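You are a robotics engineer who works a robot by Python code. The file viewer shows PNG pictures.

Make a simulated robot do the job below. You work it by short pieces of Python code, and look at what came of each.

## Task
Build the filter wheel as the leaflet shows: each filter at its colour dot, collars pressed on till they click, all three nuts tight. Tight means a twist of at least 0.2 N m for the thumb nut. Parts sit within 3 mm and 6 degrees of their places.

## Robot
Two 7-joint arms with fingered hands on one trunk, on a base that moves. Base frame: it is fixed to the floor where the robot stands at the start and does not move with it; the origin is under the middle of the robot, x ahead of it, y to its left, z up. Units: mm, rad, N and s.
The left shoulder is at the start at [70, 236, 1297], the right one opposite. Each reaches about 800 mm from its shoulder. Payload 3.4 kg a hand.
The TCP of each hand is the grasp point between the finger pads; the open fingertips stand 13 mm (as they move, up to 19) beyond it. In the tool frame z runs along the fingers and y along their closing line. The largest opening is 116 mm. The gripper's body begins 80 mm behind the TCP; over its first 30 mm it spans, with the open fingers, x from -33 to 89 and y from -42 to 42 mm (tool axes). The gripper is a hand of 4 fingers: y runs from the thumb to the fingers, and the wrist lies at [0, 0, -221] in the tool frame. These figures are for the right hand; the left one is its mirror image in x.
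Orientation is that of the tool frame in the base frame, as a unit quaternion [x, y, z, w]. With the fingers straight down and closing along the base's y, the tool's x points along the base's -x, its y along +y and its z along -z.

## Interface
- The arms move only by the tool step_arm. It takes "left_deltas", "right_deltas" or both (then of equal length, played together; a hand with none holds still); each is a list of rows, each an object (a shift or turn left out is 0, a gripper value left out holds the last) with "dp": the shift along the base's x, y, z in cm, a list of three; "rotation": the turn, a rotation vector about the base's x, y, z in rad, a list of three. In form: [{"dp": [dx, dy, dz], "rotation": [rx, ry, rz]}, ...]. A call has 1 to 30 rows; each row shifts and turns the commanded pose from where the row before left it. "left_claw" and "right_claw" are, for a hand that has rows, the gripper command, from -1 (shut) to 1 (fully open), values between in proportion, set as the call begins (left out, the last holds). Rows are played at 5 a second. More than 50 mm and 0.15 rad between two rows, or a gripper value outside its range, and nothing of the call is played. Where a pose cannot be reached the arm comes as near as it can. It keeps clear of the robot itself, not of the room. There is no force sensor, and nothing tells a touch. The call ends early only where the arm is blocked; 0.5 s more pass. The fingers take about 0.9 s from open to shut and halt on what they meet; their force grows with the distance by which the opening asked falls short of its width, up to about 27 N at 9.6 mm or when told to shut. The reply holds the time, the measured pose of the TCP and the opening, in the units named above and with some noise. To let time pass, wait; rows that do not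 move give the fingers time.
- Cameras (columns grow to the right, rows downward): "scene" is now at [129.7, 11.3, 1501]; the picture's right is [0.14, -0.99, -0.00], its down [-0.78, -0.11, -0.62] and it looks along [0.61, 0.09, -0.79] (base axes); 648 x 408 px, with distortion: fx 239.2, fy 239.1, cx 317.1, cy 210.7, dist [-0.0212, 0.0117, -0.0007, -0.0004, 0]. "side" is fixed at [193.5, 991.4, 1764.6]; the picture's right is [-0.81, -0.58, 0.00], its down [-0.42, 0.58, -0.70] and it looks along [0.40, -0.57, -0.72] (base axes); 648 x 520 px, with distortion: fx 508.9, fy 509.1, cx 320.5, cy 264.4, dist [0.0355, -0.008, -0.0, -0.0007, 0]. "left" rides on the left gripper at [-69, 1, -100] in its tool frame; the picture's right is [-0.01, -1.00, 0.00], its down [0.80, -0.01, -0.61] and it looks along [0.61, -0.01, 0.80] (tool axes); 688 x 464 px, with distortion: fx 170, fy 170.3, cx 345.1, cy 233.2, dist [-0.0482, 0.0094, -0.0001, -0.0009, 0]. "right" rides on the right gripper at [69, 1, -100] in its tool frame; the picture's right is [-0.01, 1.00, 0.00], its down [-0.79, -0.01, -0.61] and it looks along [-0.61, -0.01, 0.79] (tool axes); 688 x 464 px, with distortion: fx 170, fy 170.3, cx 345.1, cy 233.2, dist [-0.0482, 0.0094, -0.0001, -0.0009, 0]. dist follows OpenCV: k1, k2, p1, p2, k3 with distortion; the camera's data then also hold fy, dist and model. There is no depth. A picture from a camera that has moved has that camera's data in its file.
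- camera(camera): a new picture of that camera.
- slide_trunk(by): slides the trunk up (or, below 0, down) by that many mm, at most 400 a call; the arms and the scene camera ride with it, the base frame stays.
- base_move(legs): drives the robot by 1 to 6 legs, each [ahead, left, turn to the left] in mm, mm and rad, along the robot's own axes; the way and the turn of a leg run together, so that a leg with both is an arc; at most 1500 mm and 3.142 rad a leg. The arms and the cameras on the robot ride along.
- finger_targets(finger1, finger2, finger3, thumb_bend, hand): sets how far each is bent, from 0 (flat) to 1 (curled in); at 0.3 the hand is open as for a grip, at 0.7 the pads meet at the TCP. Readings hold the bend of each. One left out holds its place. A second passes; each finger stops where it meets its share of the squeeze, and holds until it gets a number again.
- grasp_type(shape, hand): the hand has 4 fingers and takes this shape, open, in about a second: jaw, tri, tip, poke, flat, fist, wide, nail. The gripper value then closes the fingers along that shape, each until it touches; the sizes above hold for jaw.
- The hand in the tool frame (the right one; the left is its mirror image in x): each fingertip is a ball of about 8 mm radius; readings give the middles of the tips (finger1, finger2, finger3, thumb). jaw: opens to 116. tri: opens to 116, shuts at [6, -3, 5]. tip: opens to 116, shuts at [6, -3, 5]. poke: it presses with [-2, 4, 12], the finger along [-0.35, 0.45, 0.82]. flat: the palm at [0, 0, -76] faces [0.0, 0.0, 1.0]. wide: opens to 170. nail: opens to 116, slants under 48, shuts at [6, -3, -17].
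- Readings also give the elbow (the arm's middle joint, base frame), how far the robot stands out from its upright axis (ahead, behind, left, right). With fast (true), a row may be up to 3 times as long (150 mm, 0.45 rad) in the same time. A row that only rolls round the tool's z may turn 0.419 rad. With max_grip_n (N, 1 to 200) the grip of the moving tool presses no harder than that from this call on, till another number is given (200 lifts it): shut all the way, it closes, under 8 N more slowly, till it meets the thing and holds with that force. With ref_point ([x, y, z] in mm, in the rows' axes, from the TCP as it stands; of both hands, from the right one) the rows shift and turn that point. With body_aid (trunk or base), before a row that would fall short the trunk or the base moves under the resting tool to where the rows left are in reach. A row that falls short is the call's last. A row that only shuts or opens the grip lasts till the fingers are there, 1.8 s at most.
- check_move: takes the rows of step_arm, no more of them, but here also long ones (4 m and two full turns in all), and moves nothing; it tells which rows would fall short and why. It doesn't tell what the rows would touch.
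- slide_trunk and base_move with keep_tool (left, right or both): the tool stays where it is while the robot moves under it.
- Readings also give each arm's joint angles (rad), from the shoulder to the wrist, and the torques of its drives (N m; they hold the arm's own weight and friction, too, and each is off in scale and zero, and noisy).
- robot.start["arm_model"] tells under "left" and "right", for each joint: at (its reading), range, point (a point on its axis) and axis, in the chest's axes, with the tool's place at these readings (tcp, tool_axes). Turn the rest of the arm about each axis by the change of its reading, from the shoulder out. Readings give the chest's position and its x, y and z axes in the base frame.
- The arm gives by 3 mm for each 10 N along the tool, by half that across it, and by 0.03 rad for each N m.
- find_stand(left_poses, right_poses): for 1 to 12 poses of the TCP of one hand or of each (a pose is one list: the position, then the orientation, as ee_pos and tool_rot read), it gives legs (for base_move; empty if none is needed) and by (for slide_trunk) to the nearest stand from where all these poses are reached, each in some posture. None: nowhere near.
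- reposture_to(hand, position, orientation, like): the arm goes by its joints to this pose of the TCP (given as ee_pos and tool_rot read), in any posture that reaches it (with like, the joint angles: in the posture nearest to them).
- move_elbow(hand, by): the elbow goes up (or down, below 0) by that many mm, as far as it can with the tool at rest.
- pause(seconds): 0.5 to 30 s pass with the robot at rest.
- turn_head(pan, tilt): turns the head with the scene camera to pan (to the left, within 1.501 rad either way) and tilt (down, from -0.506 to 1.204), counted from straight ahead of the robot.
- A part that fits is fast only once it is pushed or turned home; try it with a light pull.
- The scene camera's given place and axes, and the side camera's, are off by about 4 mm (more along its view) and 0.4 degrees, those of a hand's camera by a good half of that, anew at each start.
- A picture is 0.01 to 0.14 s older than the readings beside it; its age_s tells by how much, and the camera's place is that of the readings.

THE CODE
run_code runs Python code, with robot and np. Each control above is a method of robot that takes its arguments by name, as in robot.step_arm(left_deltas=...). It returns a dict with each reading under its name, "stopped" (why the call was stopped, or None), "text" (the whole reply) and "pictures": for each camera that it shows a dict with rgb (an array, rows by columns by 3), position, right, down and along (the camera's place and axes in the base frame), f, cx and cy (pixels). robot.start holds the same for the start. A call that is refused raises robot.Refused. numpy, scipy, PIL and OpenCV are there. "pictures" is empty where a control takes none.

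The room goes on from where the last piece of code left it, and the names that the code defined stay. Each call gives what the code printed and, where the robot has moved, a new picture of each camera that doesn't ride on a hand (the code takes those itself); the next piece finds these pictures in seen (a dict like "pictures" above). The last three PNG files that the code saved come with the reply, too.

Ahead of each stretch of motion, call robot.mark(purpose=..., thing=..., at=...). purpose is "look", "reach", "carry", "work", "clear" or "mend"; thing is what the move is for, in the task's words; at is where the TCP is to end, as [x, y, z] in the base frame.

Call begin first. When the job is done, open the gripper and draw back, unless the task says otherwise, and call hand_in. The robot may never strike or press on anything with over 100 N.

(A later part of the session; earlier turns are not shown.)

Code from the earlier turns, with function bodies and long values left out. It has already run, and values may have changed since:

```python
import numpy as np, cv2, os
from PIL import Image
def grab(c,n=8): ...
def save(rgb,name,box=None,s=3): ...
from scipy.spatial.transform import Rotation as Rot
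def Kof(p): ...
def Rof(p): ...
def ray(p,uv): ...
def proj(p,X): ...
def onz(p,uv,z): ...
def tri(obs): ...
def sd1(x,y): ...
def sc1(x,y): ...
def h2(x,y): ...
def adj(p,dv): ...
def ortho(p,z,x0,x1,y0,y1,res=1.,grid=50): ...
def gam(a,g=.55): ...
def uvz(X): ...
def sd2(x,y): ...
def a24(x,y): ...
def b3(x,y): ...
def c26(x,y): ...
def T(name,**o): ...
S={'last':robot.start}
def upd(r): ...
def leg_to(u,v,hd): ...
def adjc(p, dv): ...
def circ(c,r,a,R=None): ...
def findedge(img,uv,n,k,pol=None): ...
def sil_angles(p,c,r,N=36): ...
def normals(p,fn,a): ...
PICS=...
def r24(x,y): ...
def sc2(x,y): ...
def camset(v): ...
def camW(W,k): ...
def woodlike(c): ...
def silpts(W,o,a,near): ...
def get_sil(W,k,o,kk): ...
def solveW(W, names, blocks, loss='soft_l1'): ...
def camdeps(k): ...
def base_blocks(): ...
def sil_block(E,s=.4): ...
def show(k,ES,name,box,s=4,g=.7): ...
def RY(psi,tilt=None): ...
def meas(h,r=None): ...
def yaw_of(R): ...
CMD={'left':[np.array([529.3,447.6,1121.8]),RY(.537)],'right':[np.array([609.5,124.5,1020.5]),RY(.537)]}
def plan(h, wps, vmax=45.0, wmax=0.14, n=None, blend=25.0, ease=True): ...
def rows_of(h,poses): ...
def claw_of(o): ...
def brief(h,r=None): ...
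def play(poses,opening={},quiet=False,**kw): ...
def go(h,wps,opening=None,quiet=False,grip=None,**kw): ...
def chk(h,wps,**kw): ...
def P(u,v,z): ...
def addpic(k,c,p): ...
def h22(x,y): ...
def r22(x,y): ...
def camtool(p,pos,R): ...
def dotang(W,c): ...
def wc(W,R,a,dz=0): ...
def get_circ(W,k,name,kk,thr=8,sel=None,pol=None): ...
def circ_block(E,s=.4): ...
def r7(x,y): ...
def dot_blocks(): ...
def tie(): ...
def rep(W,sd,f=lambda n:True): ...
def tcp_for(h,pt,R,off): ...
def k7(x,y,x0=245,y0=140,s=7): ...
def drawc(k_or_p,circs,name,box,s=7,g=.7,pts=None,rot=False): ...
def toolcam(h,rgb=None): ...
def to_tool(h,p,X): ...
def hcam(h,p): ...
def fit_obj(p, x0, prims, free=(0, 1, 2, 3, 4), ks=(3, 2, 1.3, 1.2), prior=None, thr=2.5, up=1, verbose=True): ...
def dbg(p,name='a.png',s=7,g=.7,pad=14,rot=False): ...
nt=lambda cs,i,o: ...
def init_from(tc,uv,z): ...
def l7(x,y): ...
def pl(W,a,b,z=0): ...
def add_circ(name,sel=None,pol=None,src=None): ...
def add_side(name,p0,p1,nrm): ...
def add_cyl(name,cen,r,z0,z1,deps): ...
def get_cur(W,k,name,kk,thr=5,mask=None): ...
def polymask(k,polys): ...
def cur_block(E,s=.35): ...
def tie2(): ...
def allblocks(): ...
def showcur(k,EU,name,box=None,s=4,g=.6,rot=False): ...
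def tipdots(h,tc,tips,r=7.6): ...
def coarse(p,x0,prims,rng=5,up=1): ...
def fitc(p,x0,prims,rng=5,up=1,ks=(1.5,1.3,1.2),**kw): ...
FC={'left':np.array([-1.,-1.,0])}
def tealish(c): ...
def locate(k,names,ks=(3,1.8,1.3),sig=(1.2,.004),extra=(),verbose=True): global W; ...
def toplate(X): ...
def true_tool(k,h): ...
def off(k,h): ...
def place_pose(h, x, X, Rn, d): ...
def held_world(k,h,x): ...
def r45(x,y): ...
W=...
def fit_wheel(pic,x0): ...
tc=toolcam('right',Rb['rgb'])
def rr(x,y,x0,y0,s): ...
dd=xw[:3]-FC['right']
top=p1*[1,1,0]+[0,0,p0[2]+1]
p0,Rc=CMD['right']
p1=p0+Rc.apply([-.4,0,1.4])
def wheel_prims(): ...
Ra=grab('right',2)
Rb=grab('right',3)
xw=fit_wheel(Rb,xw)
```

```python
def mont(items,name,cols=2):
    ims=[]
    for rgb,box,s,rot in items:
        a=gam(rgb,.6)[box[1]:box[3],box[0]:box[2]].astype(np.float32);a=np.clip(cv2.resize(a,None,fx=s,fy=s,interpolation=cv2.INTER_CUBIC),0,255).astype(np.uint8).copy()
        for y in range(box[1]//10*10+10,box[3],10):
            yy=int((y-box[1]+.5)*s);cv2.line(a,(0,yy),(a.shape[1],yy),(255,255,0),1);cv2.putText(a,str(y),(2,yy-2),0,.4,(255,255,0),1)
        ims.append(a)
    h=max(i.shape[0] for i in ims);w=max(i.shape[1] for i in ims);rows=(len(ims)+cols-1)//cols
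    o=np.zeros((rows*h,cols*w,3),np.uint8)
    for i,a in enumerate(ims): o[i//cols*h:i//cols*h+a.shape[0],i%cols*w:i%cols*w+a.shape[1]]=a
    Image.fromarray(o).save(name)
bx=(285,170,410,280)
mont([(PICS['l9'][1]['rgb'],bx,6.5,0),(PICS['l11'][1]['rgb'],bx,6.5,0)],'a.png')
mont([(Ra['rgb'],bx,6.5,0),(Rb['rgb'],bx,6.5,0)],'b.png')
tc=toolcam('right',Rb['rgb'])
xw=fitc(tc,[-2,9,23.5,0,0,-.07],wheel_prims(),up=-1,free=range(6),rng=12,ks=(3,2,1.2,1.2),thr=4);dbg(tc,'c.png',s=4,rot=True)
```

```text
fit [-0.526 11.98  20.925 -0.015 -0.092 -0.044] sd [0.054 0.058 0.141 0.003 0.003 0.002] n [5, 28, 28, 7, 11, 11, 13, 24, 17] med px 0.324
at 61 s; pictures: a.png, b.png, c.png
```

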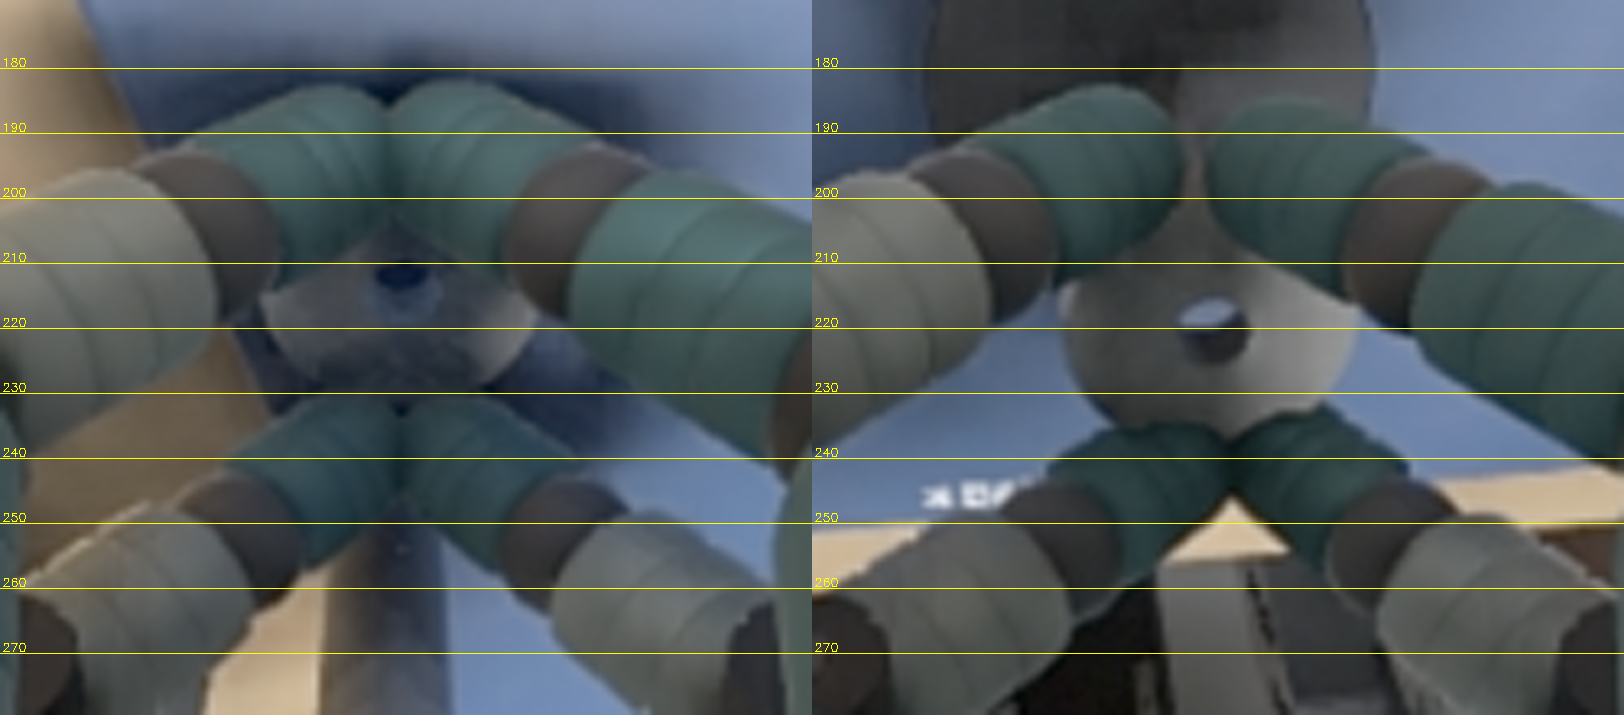

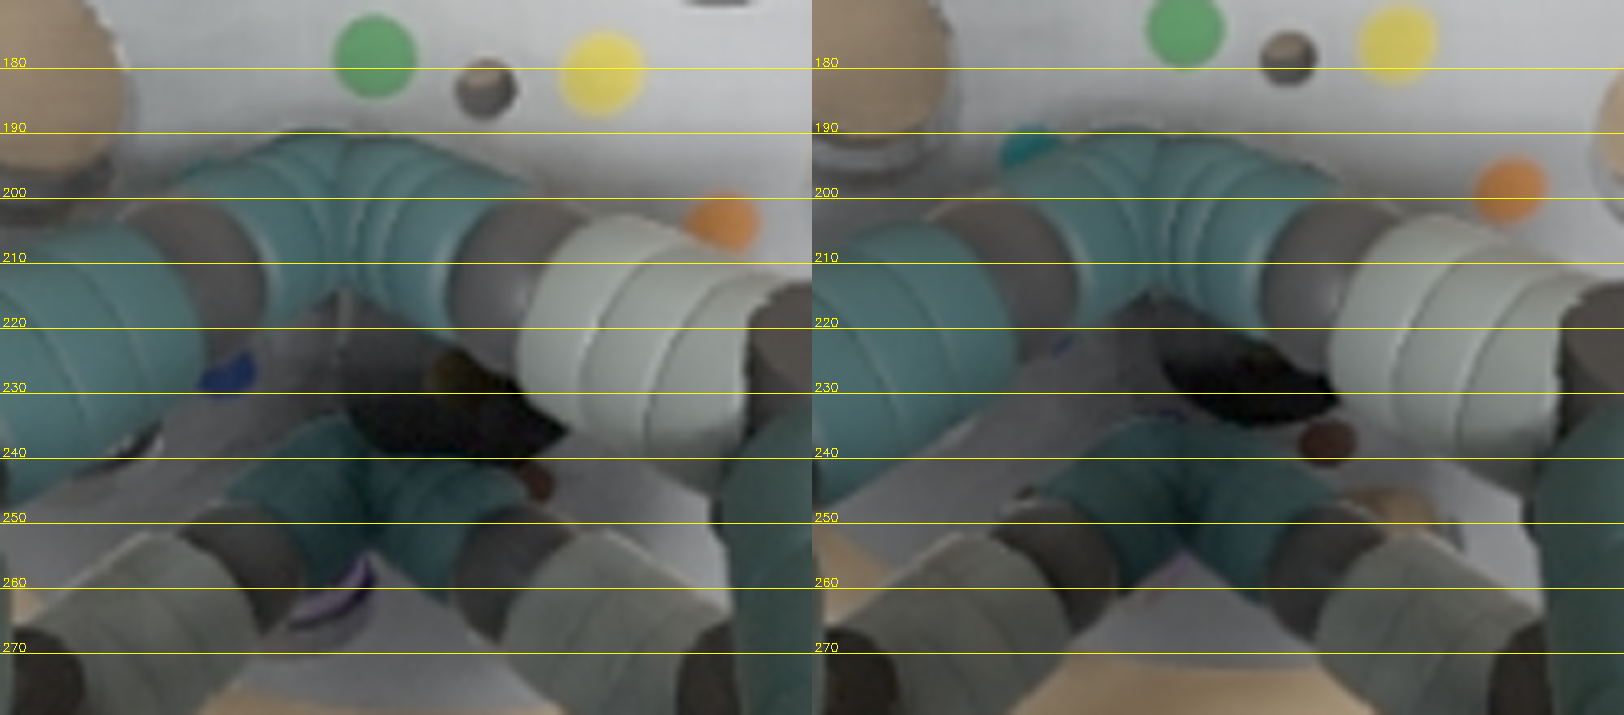

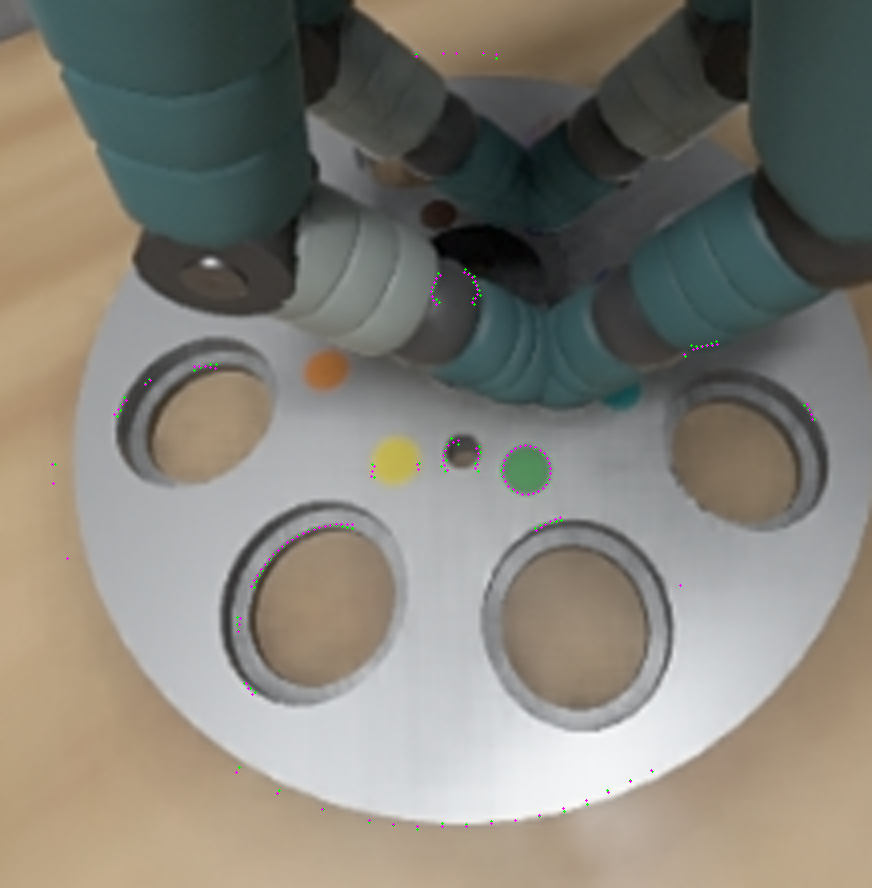

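```python
def blobs(p,hr,smin=70,vmin=50,amin=12):
    hsv=cv2.cvtColor(np.clip(p['rgb'],0,255).astype(np.uint8),cv2.COLOR_RGB2HSV)
    m=((hsv[...,0]>=hr[0])&(hsv[...,0]<=hr[1])&(hsv[...,1]>smin)&(hsv[...,2]>vmin)).astype(np.uint8)
    n,lab,st,cen=cv2.connectedComponentsWithStats(m)
    return [(cen[i],st[i,4]) for i in range(1,n) if st[i,4]>=amin]
def wheel_init(pic,z):
    tc=toolcam('right',pic['rgb']);best=None
    for y,_ in blobs(tc,(22,35)):
        for g,_ in blobs(tc,(55,75)):
            a,b=init_from(tc,y,z),init_from(tc,g,z);e=abs(np.linalg.norm(a-b)-2*W['dot_R']*np.sin(np.pi/8))
            if best is None or e<best[0]: best=(e,a,b)
    e,a,b=best;t=(a-b)/np.linalg.norm(a-b);o=np.array([t[1],-t[0],0])
    return [*((a+b)/2-o*W['dot_R']*np.cos(np.pi/8)),0,0,np.arctan2(o[1],o[0])]
x0=wheel_init(Rb,23.3);print(np.round(x0,3))
tc=toolcam('right',Rb['rgb']);xw=fit_obj(tc,x0,wheel_prims()[:-1],up=-1,free=range(6),ks=(3,2,1.2,1.2),thr=4);dbg(tc,'c.png',s=4,rot=True)
x0=wheel_init(Ra,13.3);tc=toolcam('right',Ra['rgb']);xa=fit_obj(tc,x0,wheel_prims()[:-1],up=-1,free=range(6),ks=(3,2,1.2,1.2),thr=4)
```

```text
[-1.852  8.619 23.3    0.     0.     0.077]
fit [-1.598  8.573 22.662  0.001 -0.004  0.079] sd [0.017 0.026 0.046 0.001 0.001 0.001] n [28, 28, 40, 42, 35, 38, 21, 76] med px 0.073
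fit [-1.452  8.897 13.109  0.    -0.004  0.08 ] sd [0.016 0.026 0.039 0.001 0.001 0.001] n [30, 30, 43, 45, 34, 38, 22, 78] med px 0.075
at 61 s; pictures: c.png
```

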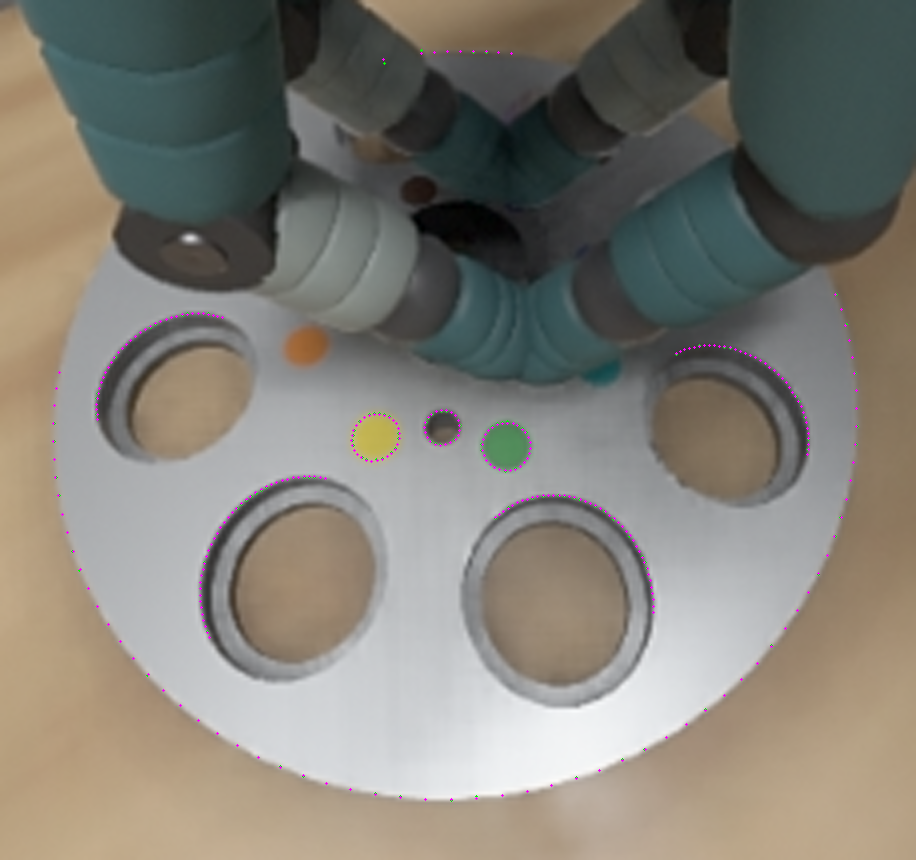

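```python
FC['right']=np.array([-1.6,0,-.5])
p0,Rc=CMD['right'];dd=xw[:3]-FC['right']
Rn_=Rc*Rot.from_rotvec([0,0,xw[5]]);p1=p0+Rc.apply([dd[0],dd[1],dd[2]-13.6])
robot.mark(purpose='mend',thing='wheel',at=[float(x) for x in p1])
r=play({'right':[(p0+[0,0,5],Rc)]},quiet=True)
top=p1*[1,1,0]+[0,0,p0[2]+4]
r=play({'right':[(top,Rn_),(top*.5+p1*.5,Rn_),(p1+[0,0,2],Rn_),(p1,Rn_)]},{'right':20},max_grip_n=200)
Ra=grab('right',2);tc=toolcam('right',Ra['rgb']);xw=fit_wheel(Ra,wheel_init(Ra,13.1))
```

```text
right t 62.7 pos [ 926.7 -142.7  875.4] err [0.5 0.4 0.3] rerr [ 0.002  0.001 -0.002] yaw -0.518 open 19.8 
  q [1.133, 1.0, -1.157, 0.929, 1.363, -1.463, -0.627] tq [9.85, 4.58, 4.8, 0.84, 0.05, 0.12, -0.08] 
  elbow [636.3, -245.5, 1136.5] tips [[18.7, 17.1, 4.7], [-18.6, 17.0, 4.5], [-18.4, -18.4, 4.6], [17.3, -17.0, 3.5]] [0.63, 0.64, 0.63, 0.63]
fit [-1.29  -0.511 13.178  0.001 -0.005  0.003] sd [0.016 0.025 0.041 0.001 0.001 0.001] n [30, 30, 45, 45, 30, 33, 22, 80, 29] med px 0.091
at 63 s; pictures: scene, side, a.png
```

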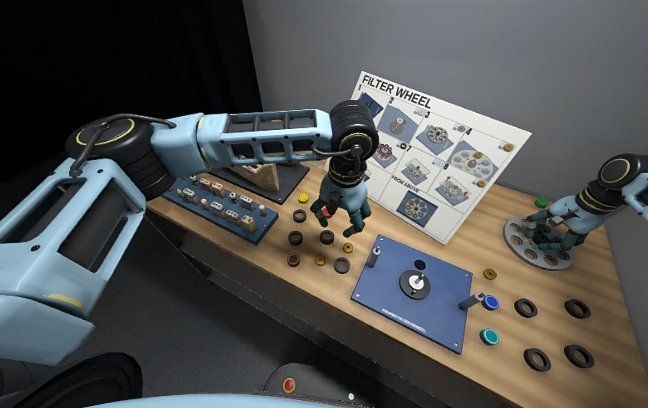

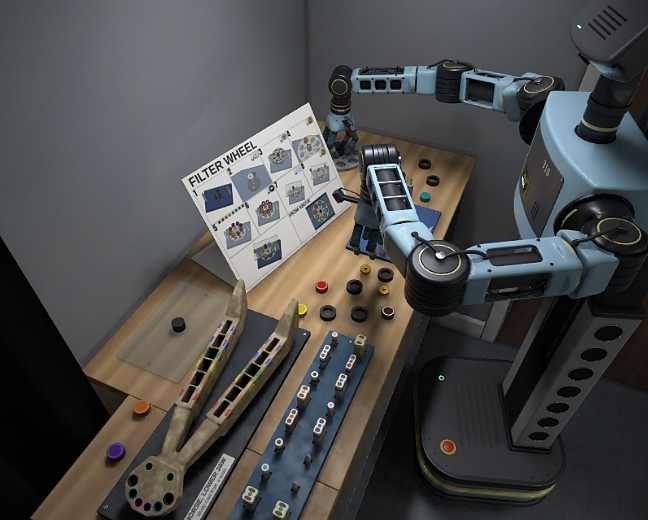

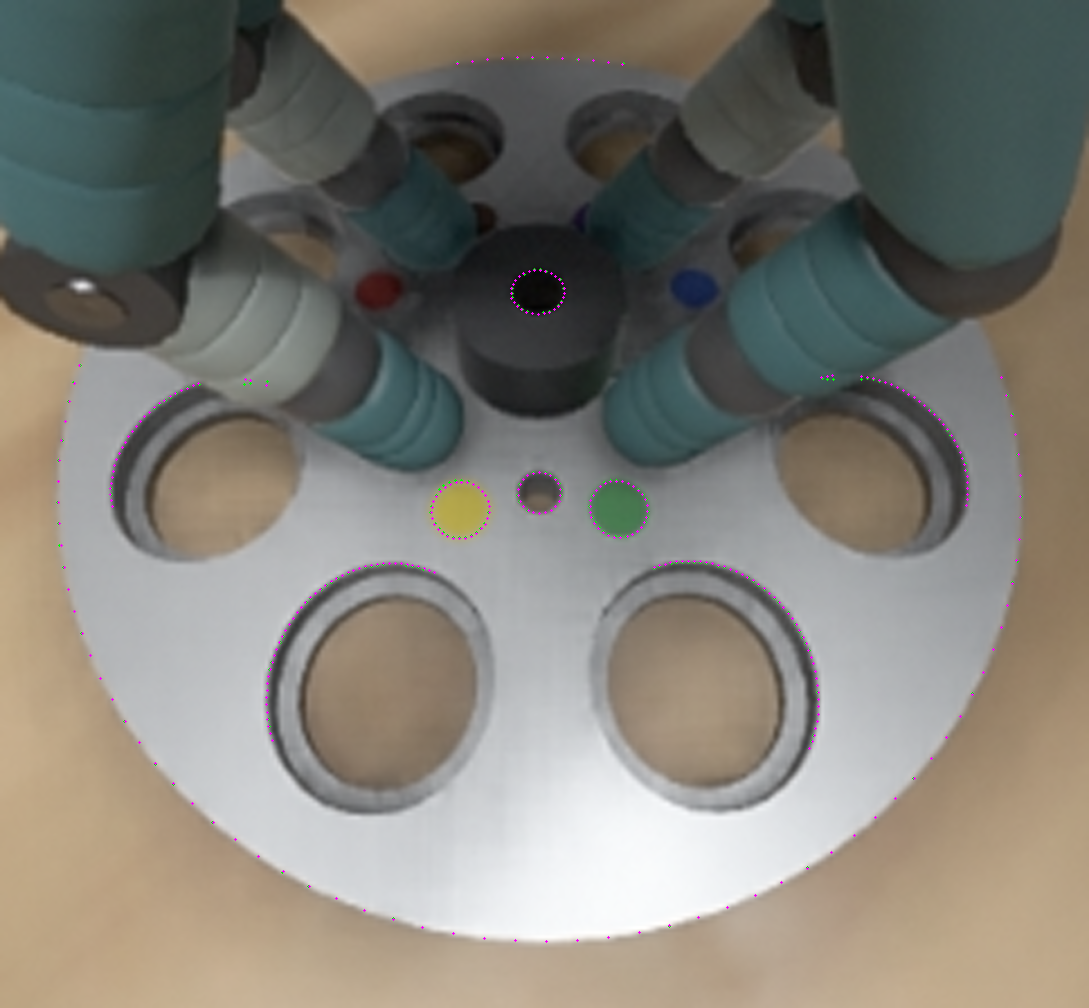

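```python
def ft(h,b,**kw):
    a=dict(finger1=b,finger2=b,finger3=b,thumb_bend=b) if b is not None else {}
    a.update(kw);r=upd(robot.finger_targets(hand=h,**a));brief(h);return r
ft('right',.712)
Ra=grab('right',2);xw=fit_wheel(Ra,wheel_init(Ra,13.1))
p1,Rc=CMD['right']
robot.mark(purpose='carry',thing='wheel',at=[613,57,903])
r=play({'right':[(p1+[0,0,z],Rc) for z in(2,5)]})
Rb=grab('right',2);xw=fit_wheel(Rb,wheel_init(Rb,14.5))
```

```text
right t 64.2 pos [ 926.  -142.6  875.5] err [-0.2  0.5  0.4] rerr [ 0.004  0.001 -0.002] yaw -0.518 open 0.0 
  q [1.136, 0.997, -1.157, 0.923, 1.365, -1.463, -0.632] tq [6.34, 4.76, 2.15, -0.51, -0.06, -0.9, -0.19] 
  elbow [639.5, -240.5, 1135.4] tips [[18.9, 5.7, 2.3], [-18.0, 8.8, 4.2], [-18.7, -3.0, 1.5], [19.3, -6.5, 3.9]] [0.71, 0.7, 0.73, 0.71]
fit [-0.403 -4.995 14.368  0.001 -0.007  0.046] sd [0.016 0.026 0.041 0.001 0.001 0.001] n [30, 30, 45, 44, 32, 38, 22, 77, 19] med px 0.083
right t 65.4 pos [ 925.7 -143.   880.4] err [-0.5  0.1  0.3] rerr [ 0.001  0.002 -0.002] yaw -0.518 open 0.0 
  q [1.141, 1.004, -1.155, 0.932, 1.363, -1.475, -0.627] tq [8.17, 4.72, 3.98, 0.08, -0.4, 0.04, -0.11] 
  elbow [637.1, -244.6, 1138.4] tips [[19.4, 8.0, 5.4], [-19.3, 6.4, 4.0], [-19.5, -5.2, 4.0], [17.9, -5.9, 3.7]] [0.7, 0.7, 0.71, 0.7]
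fit [-1.792 -6.462 18.645 -0.    -0.007  0.061] sd [0.017 0.028 0.045 0.001 0.001 0.001] n [29, 29, 43, 43, 32, 37, 21, 77, 19] med px 0.104
at 65 s; pictures: scene, side, a.png
```

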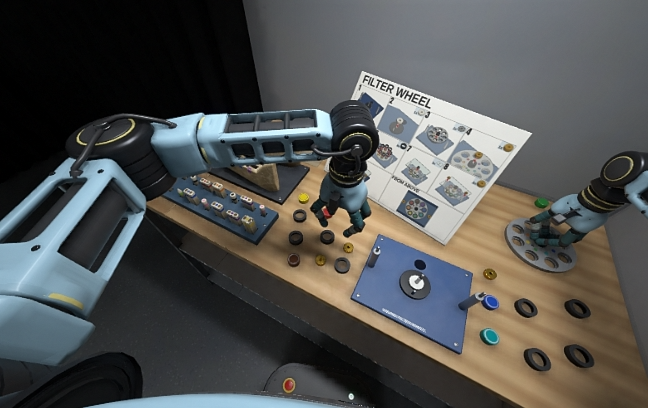

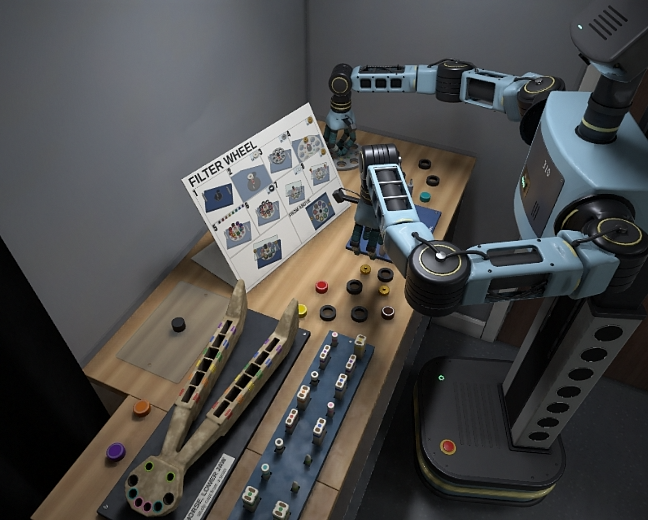

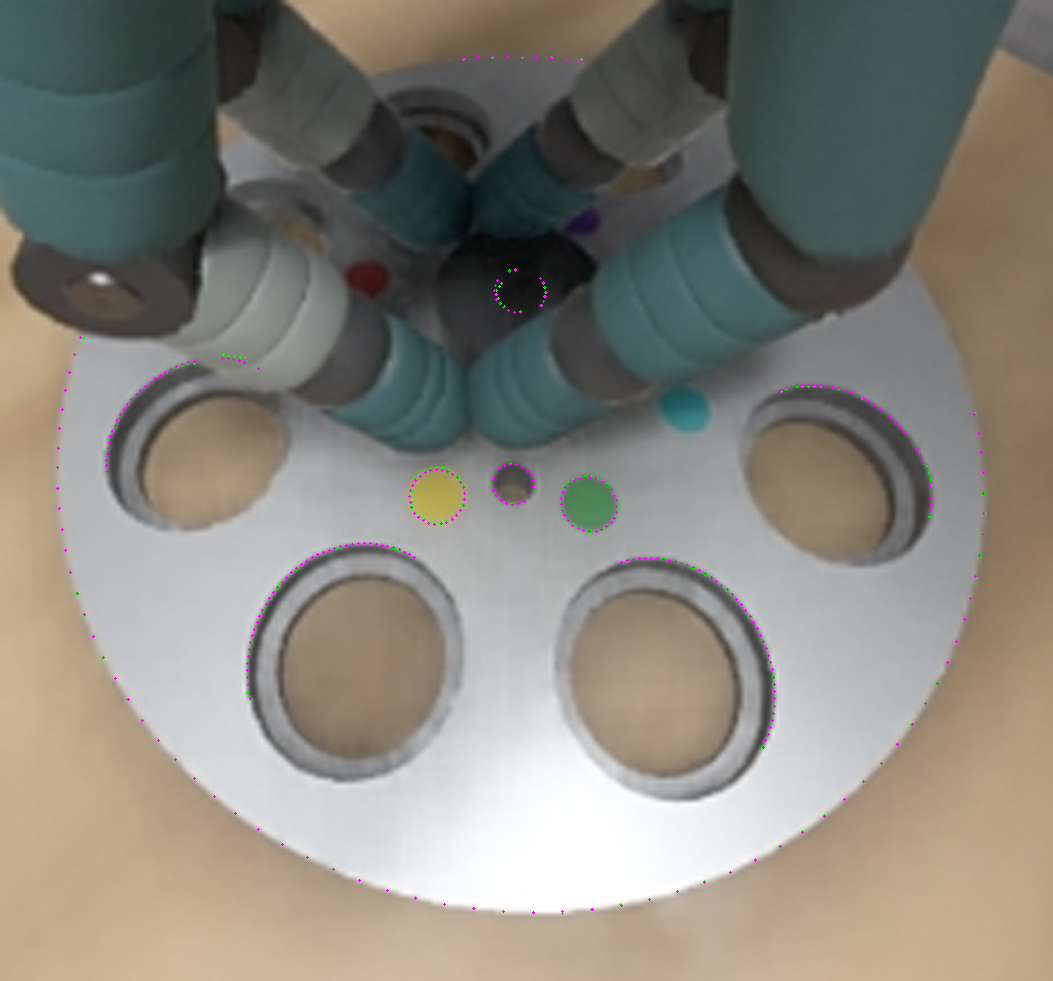

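```python
p0,Rc=CMD['right'];dd=xw[:3]-FC['right']
Rn_=Rc*Rot.from_rotvec([0,0,xw[5]]);p1=p0+Rc.apply([dd[0],dd[1],dd[2]-13.9])-Rn_.apply([19,0,0])
robot.mark(purpose='mend',thing='wheel',at=[float(x) for x in p1])
r=play({'right':[(p0+[0,0,5],Rc),(p0+[0,0,9],Rc)]},quiet=True)
top=p1*[1,1,0]+[0,0,p0[2]+8]
r=play({'right':[(top*.5+(p0+[0,0,9])*.5,Rn_),(top,Rn_),(top*.5+p1*.5,Rn_),(p1+[0,0,2],Rn_),(p1,Rn_)]},{'right':36},max_grip_n=200)
Ra=grab('right',3);xw=fit_wheel(Ra,wheel_init(Ra,13.4))
tc=toolcam('right',Ra['rgb'])
hubc=[(np.array([xw[0],xw[1],z]),13.9) for z in(xw[2]-15.9,4.5)]
drawc(tc,hubc,'b.png',(280,160,410,250),11,pts=tipdots('right',tc,[FC['right']+(a,b,5) for a in(-19,19) for b in(-26,26)])+list(proj(tc,np.array([FC['right']+(19,b,5) for b in np.arange(-30,30,1.)]))))
```

```text
right t 68.0 pos [ 939.8 -160.8  874.3] err [ 0.7 -1.7 -0.6] rerr [ 0.002  0.006 -0.001] yaw -0.578 open 35.7 
  q [1.157, 0.951, -1.14, 0.777, 1.346, -1.464, -0.672] tq [9.92, 3.56, 4.21, 0.43, 0.02, 0.15, -0.14] 
  elbow [640.7, -229.2, 1137.5] tips [[19.4, 25.9, 5.6], [-19.8, 26.1, 3.6], [-18.1, -26.1, 5.9], [18.6, -25.8, 5.0]] [0.58, 0.58, 0.58, 0.58]
fit [18.216 -0.37  12.995 -0.001 -0.009 -0.012] sd [0.014 0.02  0.035 0.001 0.001 0.   ] n [31, 31, 46, 44, 41, 40, 23, 80, 32] med px 0.081
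at 68 s; pictures: scene, side, a.png, b.png
```

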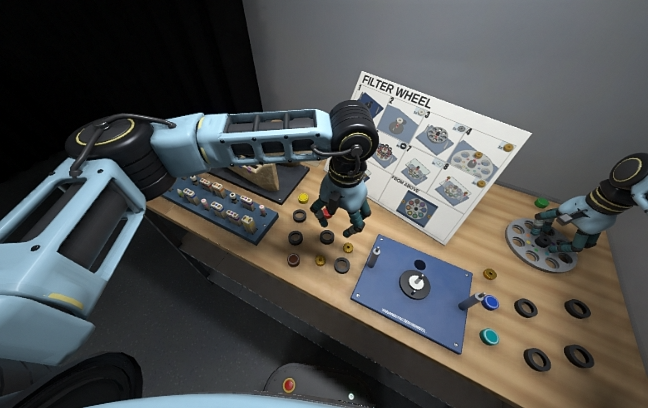

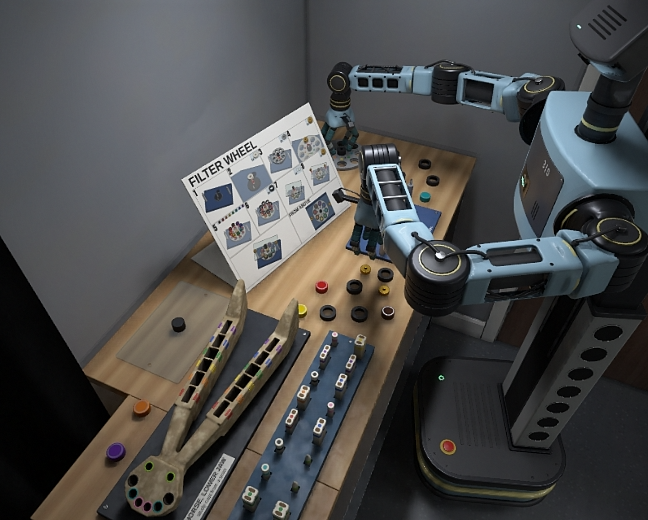

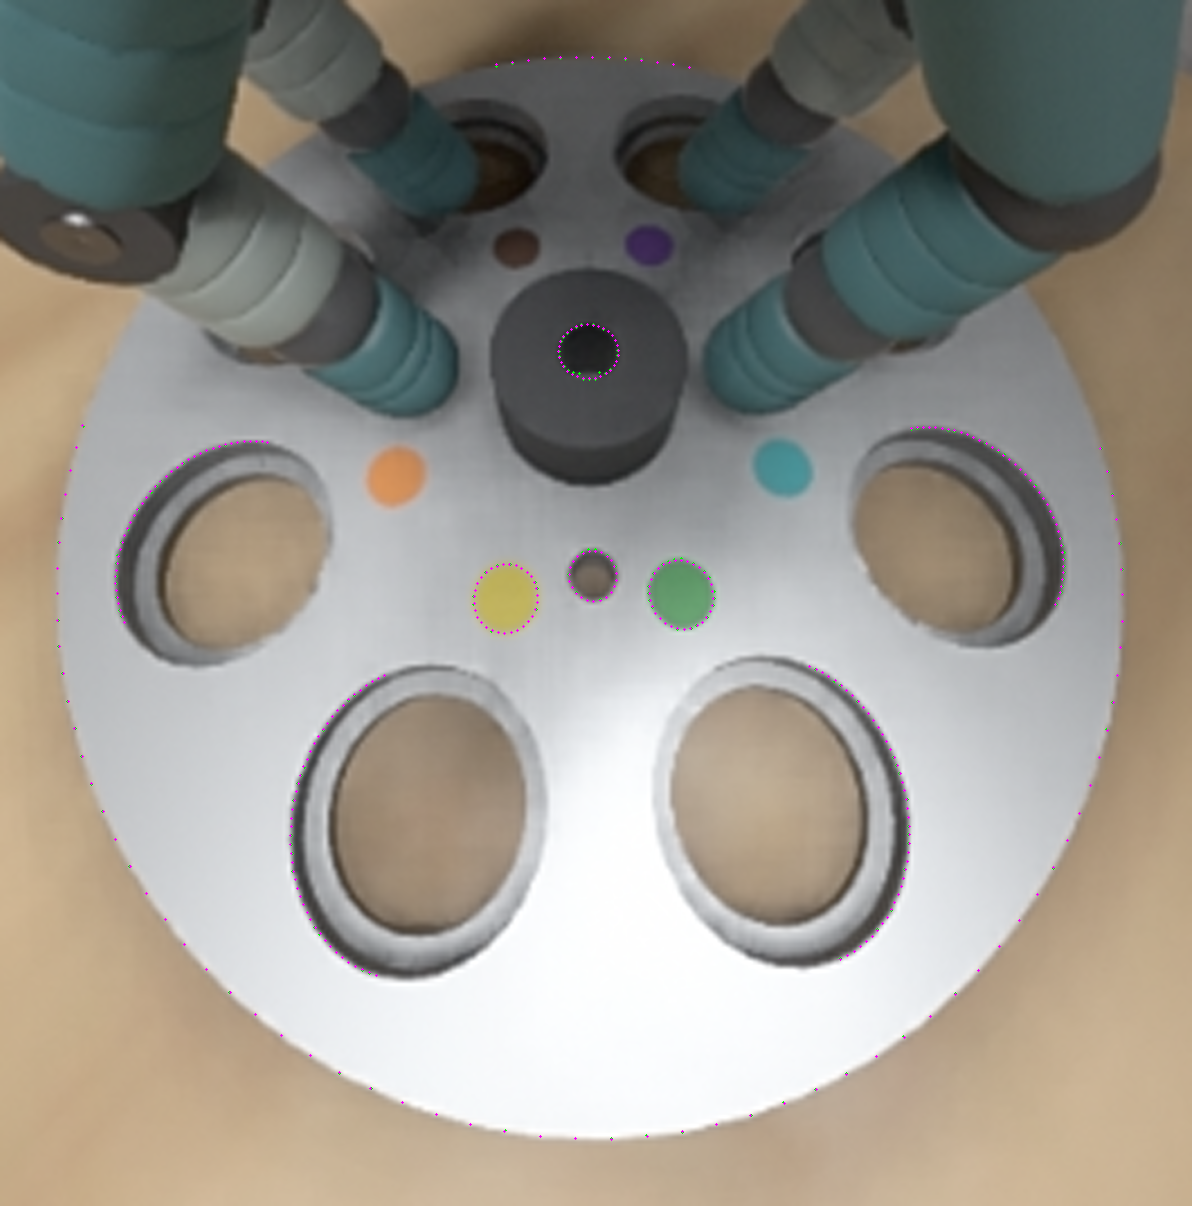

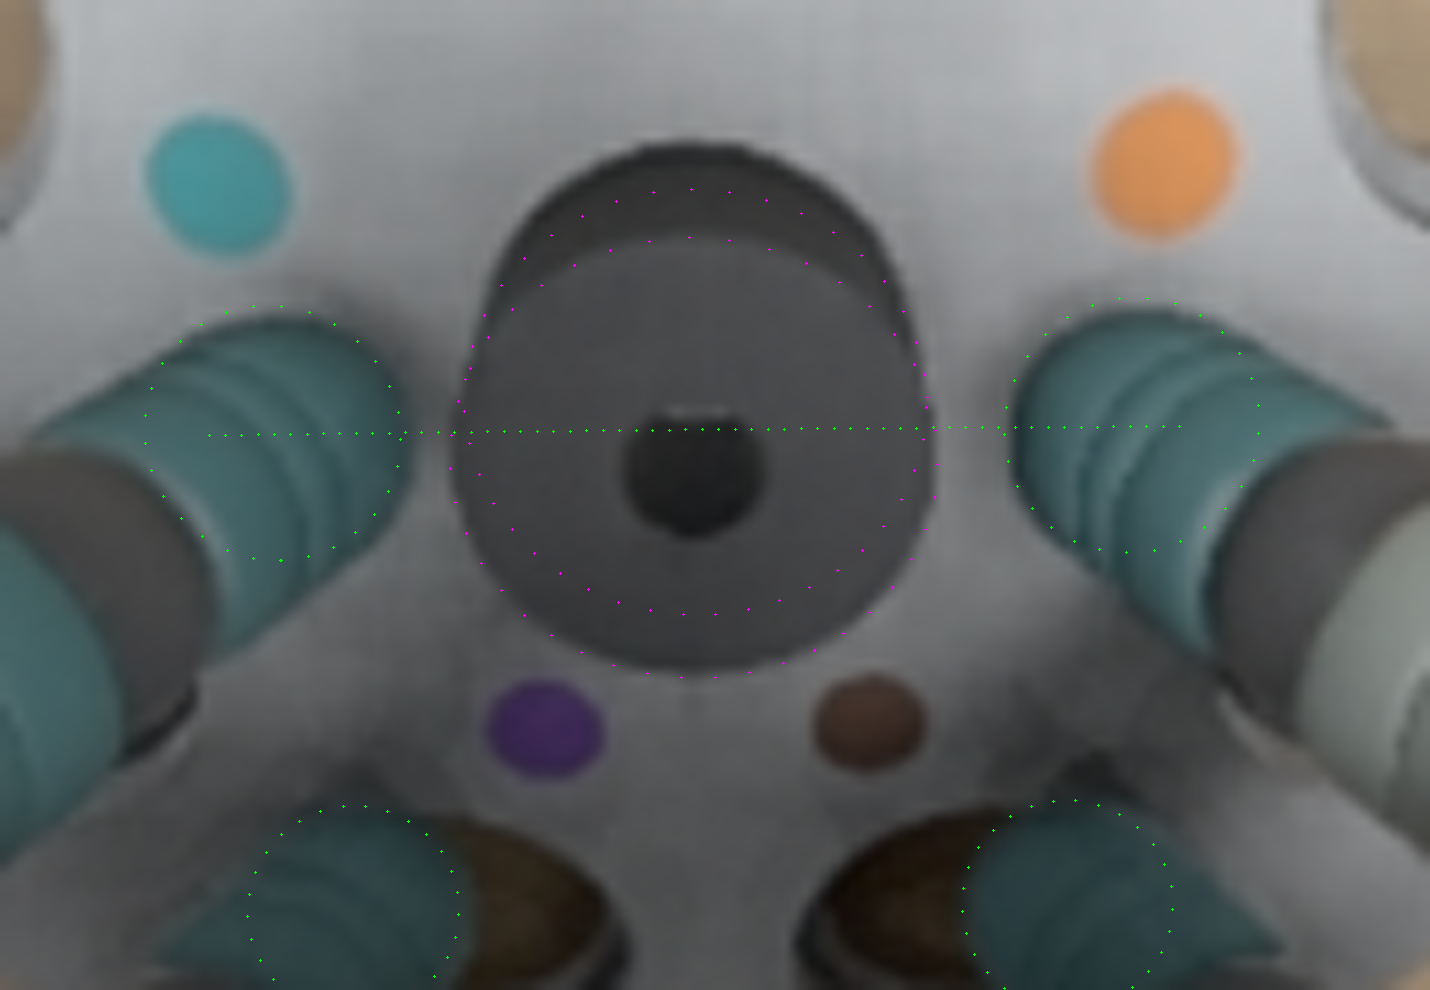

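```python
FC['right']=np.array([-2.2,.55,-.5])
p0,Rc=CMD['right'];p1=p0+Rc.apply([xw[0]-16.3,xw[1]-.55,0])
r=play({'right':[(p1,Rc)]},quiet=True)
r=play({'right':[(p1,Rc)]*3},{'right':0},max_grip_n=200)
Ra=grab('right',2);xw=fit_wheel(Ra,wheel_init(Ra,13.))
r=play({'right':[(p1,Rc)]*3})
Rb=grab('right',2);xw=fit_wheel(Rb,wheel_init(Rb,13.))
bx=(280,160,410,270);mont([(Ra['rgb'],bx,6,0),(Rb['rgb'],bx,6,0)],'b.png')
```

```text
right t 70.3 pos [ 937.7 -158.5  874.7] err [ 0.7  0.4 -0.2] rerr [ 0.002  0.008 -0.001] yaw -0.578 open 18.0 
  q [1.147, 0.967, -1.138, 0.81, 1.351, -1.466, -0.654] tq [10.02, 5.98, 3.56, -0.33, -0.91, 0.82, -0.04] 
  elbow [642.3, -234.3, 1135.8] tips [[19.1, 16.6, 2.8], [-18.7, 6.1, 3.7], [-19.5, -2.3, 3.0], [19.1, -18.3, 2.9]] [0.64, 0.71, 0.73, 0.61]
fit [15.457  0.363 12.737 -0.    -0.008 -0.013] sd [0.015 0.02  0.041 0.001 0.001 0.   ] n [31, 31, 45, 45, 41, 40, 23, 78, 32] med px 0.076
right t 71.6 pos [ 937.2 -160.2  875.3] err [ 0.2 -1.3  0.4] rerr [0.002 0.006 0.001] yaw -0.576 open 0.0 
  q [1.148, 0.965, -1.14, 0.806, 1.349, -1.464, -0.656] tq [8.89, 3.57, 3.87, 0.56, 0.16, -0.2, -0.13] 
  elbow [642.3, -234.3, 1135.8] tips [[19.3, 6.4, 5.5], [-19.4, 7.1, 5.3], [-19.4, -4.7, 4.8], [19.2, -7.2, 5.2]] [0.71, 0.7, 0.72, 0.7]
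fit [-0.405 -7.482 13.298 -0.001 -0.008 -0.11 ] sd [0.016 0.025 0.045 0.001 0.001 0.001] n [30, 29, 45, 43, 41, 37, 22, 75, 18] med px 0.089
at 72 s; pictures: scene, side, a.png, b.png
```

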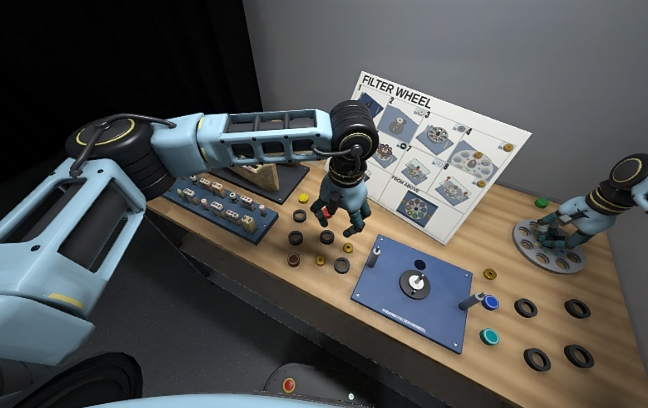

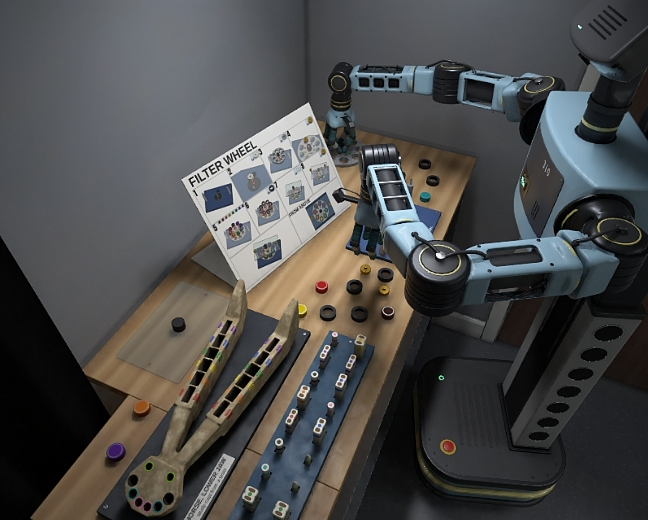

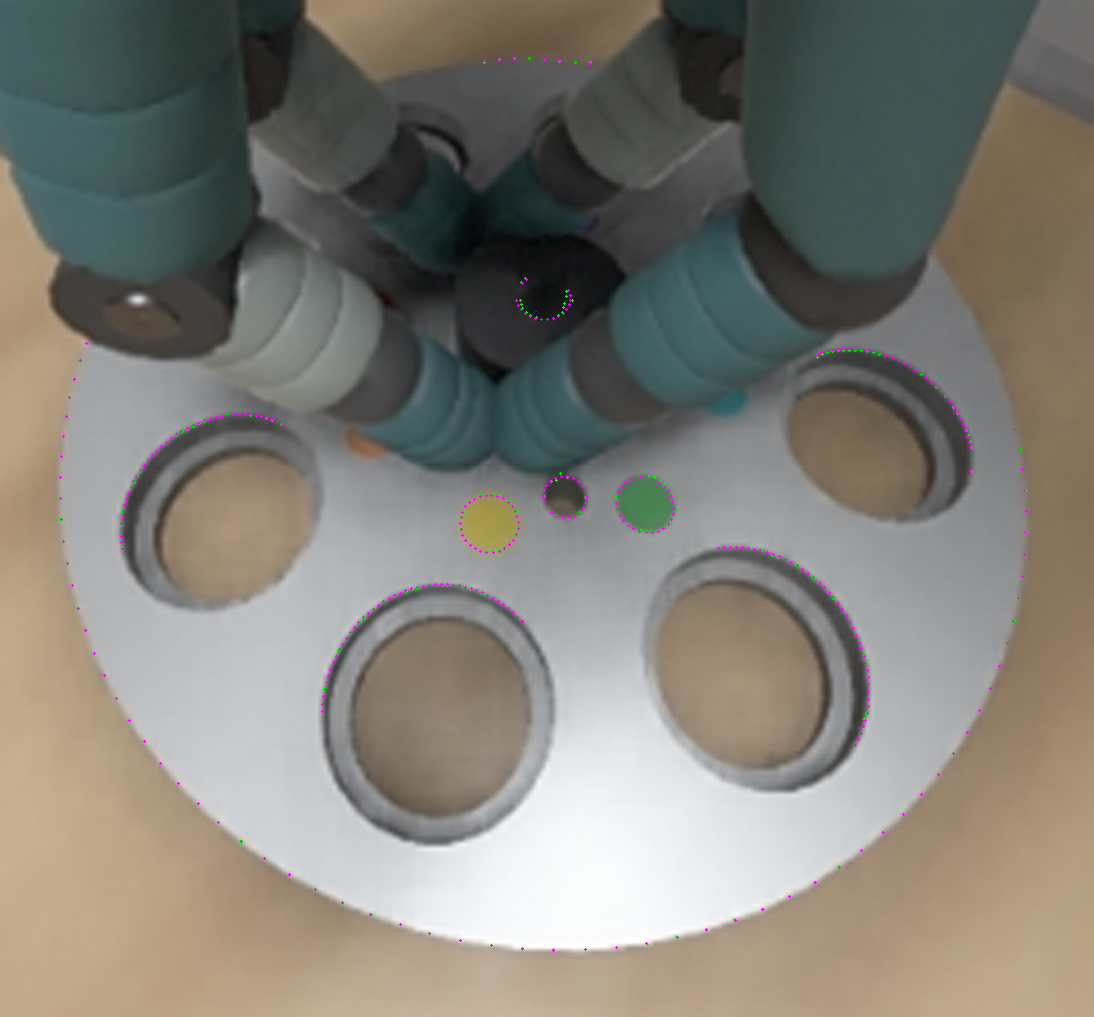

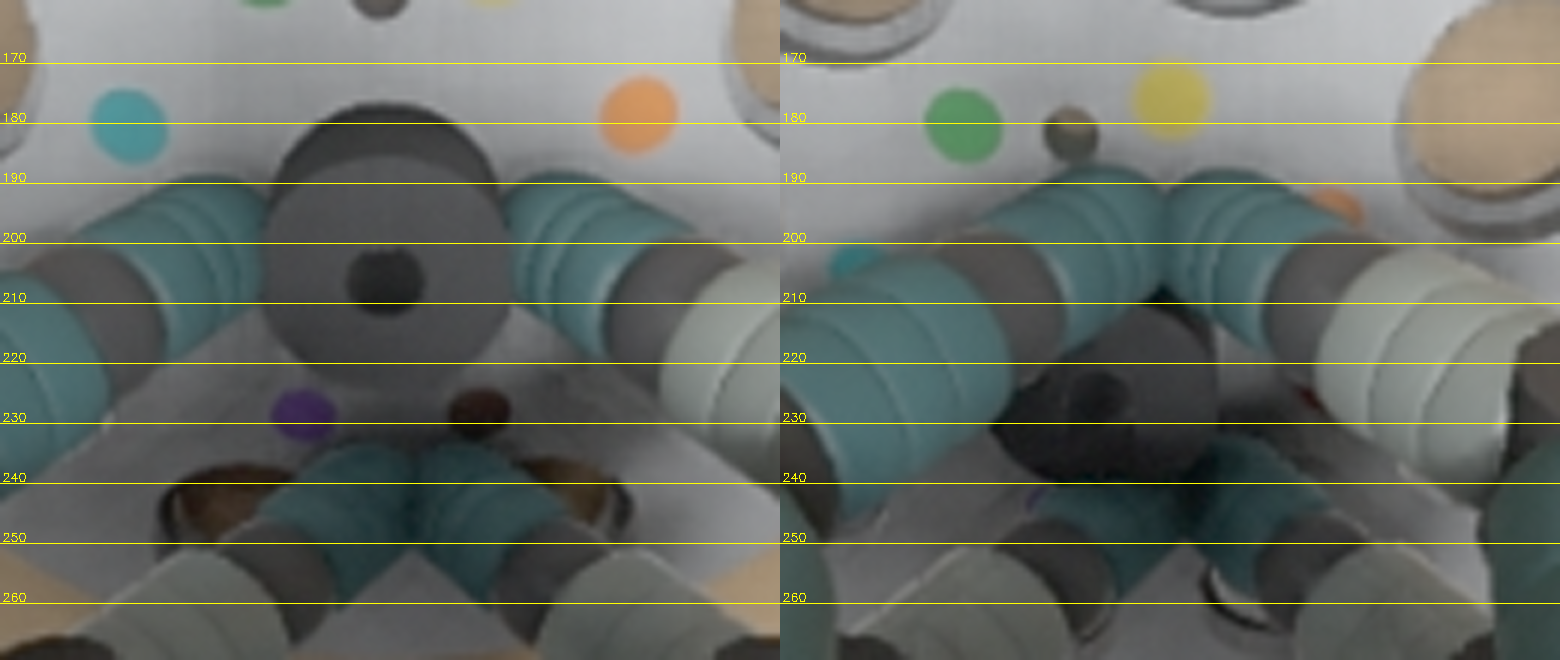

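```python
AM=robot.start['arm_model']
def fk(h,q,r=None):
    m=AM[h];pts=[np.array(p,float) for p in m['point']];ax=[np.array(a,float)/np.linalg.norm(a) for a in m['axis']];t=np.array(m['tcp'],float);T=np.array(m['tool_axes'],float).T
    for i in range(7):
        R=Rot.from_rotvec(ax[i]*(q[i]-m['at'][i])).as_matrix()
        for j in range(i+1,7): pts[j]=pts[i]+R@(pts[j]-pts[i]);ax[j]=R@ax[j]
        t=pts[i]+R@(t-pts[i]);T=R@T
    r=r or S['last'];Cx=np.array(r['chest axes']).T;c=np.array(r['chest position'])
    return [c+Cx@p for p in pts],[Cx@a for a in ax],c+Cx@t,Cx@T
def force(h,q,dtq,pt=(0,0,5)):
    pts,ax,t,T=fk(h,q);x=t+T@np.array(pt,float)
    J=np.array([np.cross(a,x-p)/1000 for a,p in zip(ax,pts)]);w=1/np.array([.3,.4,.3,.3,.07,.07,.04])
    F=np.linalg.lstsq(J*w[:,None],-np.array(dtq)*w,rcond=None)[0]
    return F,T.T@F
b=np.array([9.92,3.56,4.21,.43,.02,.15,-.14]);q=[1.147,0.967,-1.138,0.81,1.351,-1.466,-0.654]
print('pinch',[v.round(1) for v in force('right',q,np.array([10.02,5.98,3.56,-.33,-.91,.82,-.04])-b,(19,0,5))])
print('after',[v.round(1) for v in force('right',q,np.array([8.89,3.57,3.87,.56,.16,-.2,-.13])-b)])
b=np.array([9.8,4.1,4.9,.6,.03,.1,-.12]);q=[1.136,0.997,-1.157,0.923,1.365,-1.463,-0.632]
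print('ft',[v.round(1) for v in force('right',q,np.array([6.34,4.76,2.15,-.51,-.06,-.9,-.19])-b)])
print('ft lifted',[v.round(1) for v in force('right',q,np.array([8.17,4.72,3.98,.08,-.4,.04,-.11])-b)])
print('cradle shut',[v.round(1) for v in force('right',q,np.array([8.68,3.79,4.74,.86,.27,.47,-.09])-b)])
save(np.rot90(gam(Ra['rgb'],.6),2),'a.png',(280,195,410,300),10)
```

```text
pinch [array([-4.1,  2.9,  1.4]), array([ 5. ,  0.2, -1.4])]
after [array([ 1.7, -0. ,  1. ]), array([-1.4,  0.9, -1. ])]
ft [array([3.8, 2.3, 5.1]), array([-2.2,  3.9, -5.1])]
ft lifted [array([-0.5,  1.7,  3.2]), array([ 1.3,  1.3, -3.2])]
cradle shut [array([-1. , -1.4,  3.1]), array([ 0.2, -1.7, -3.1])]
at 72 s; pictures: a.png
```

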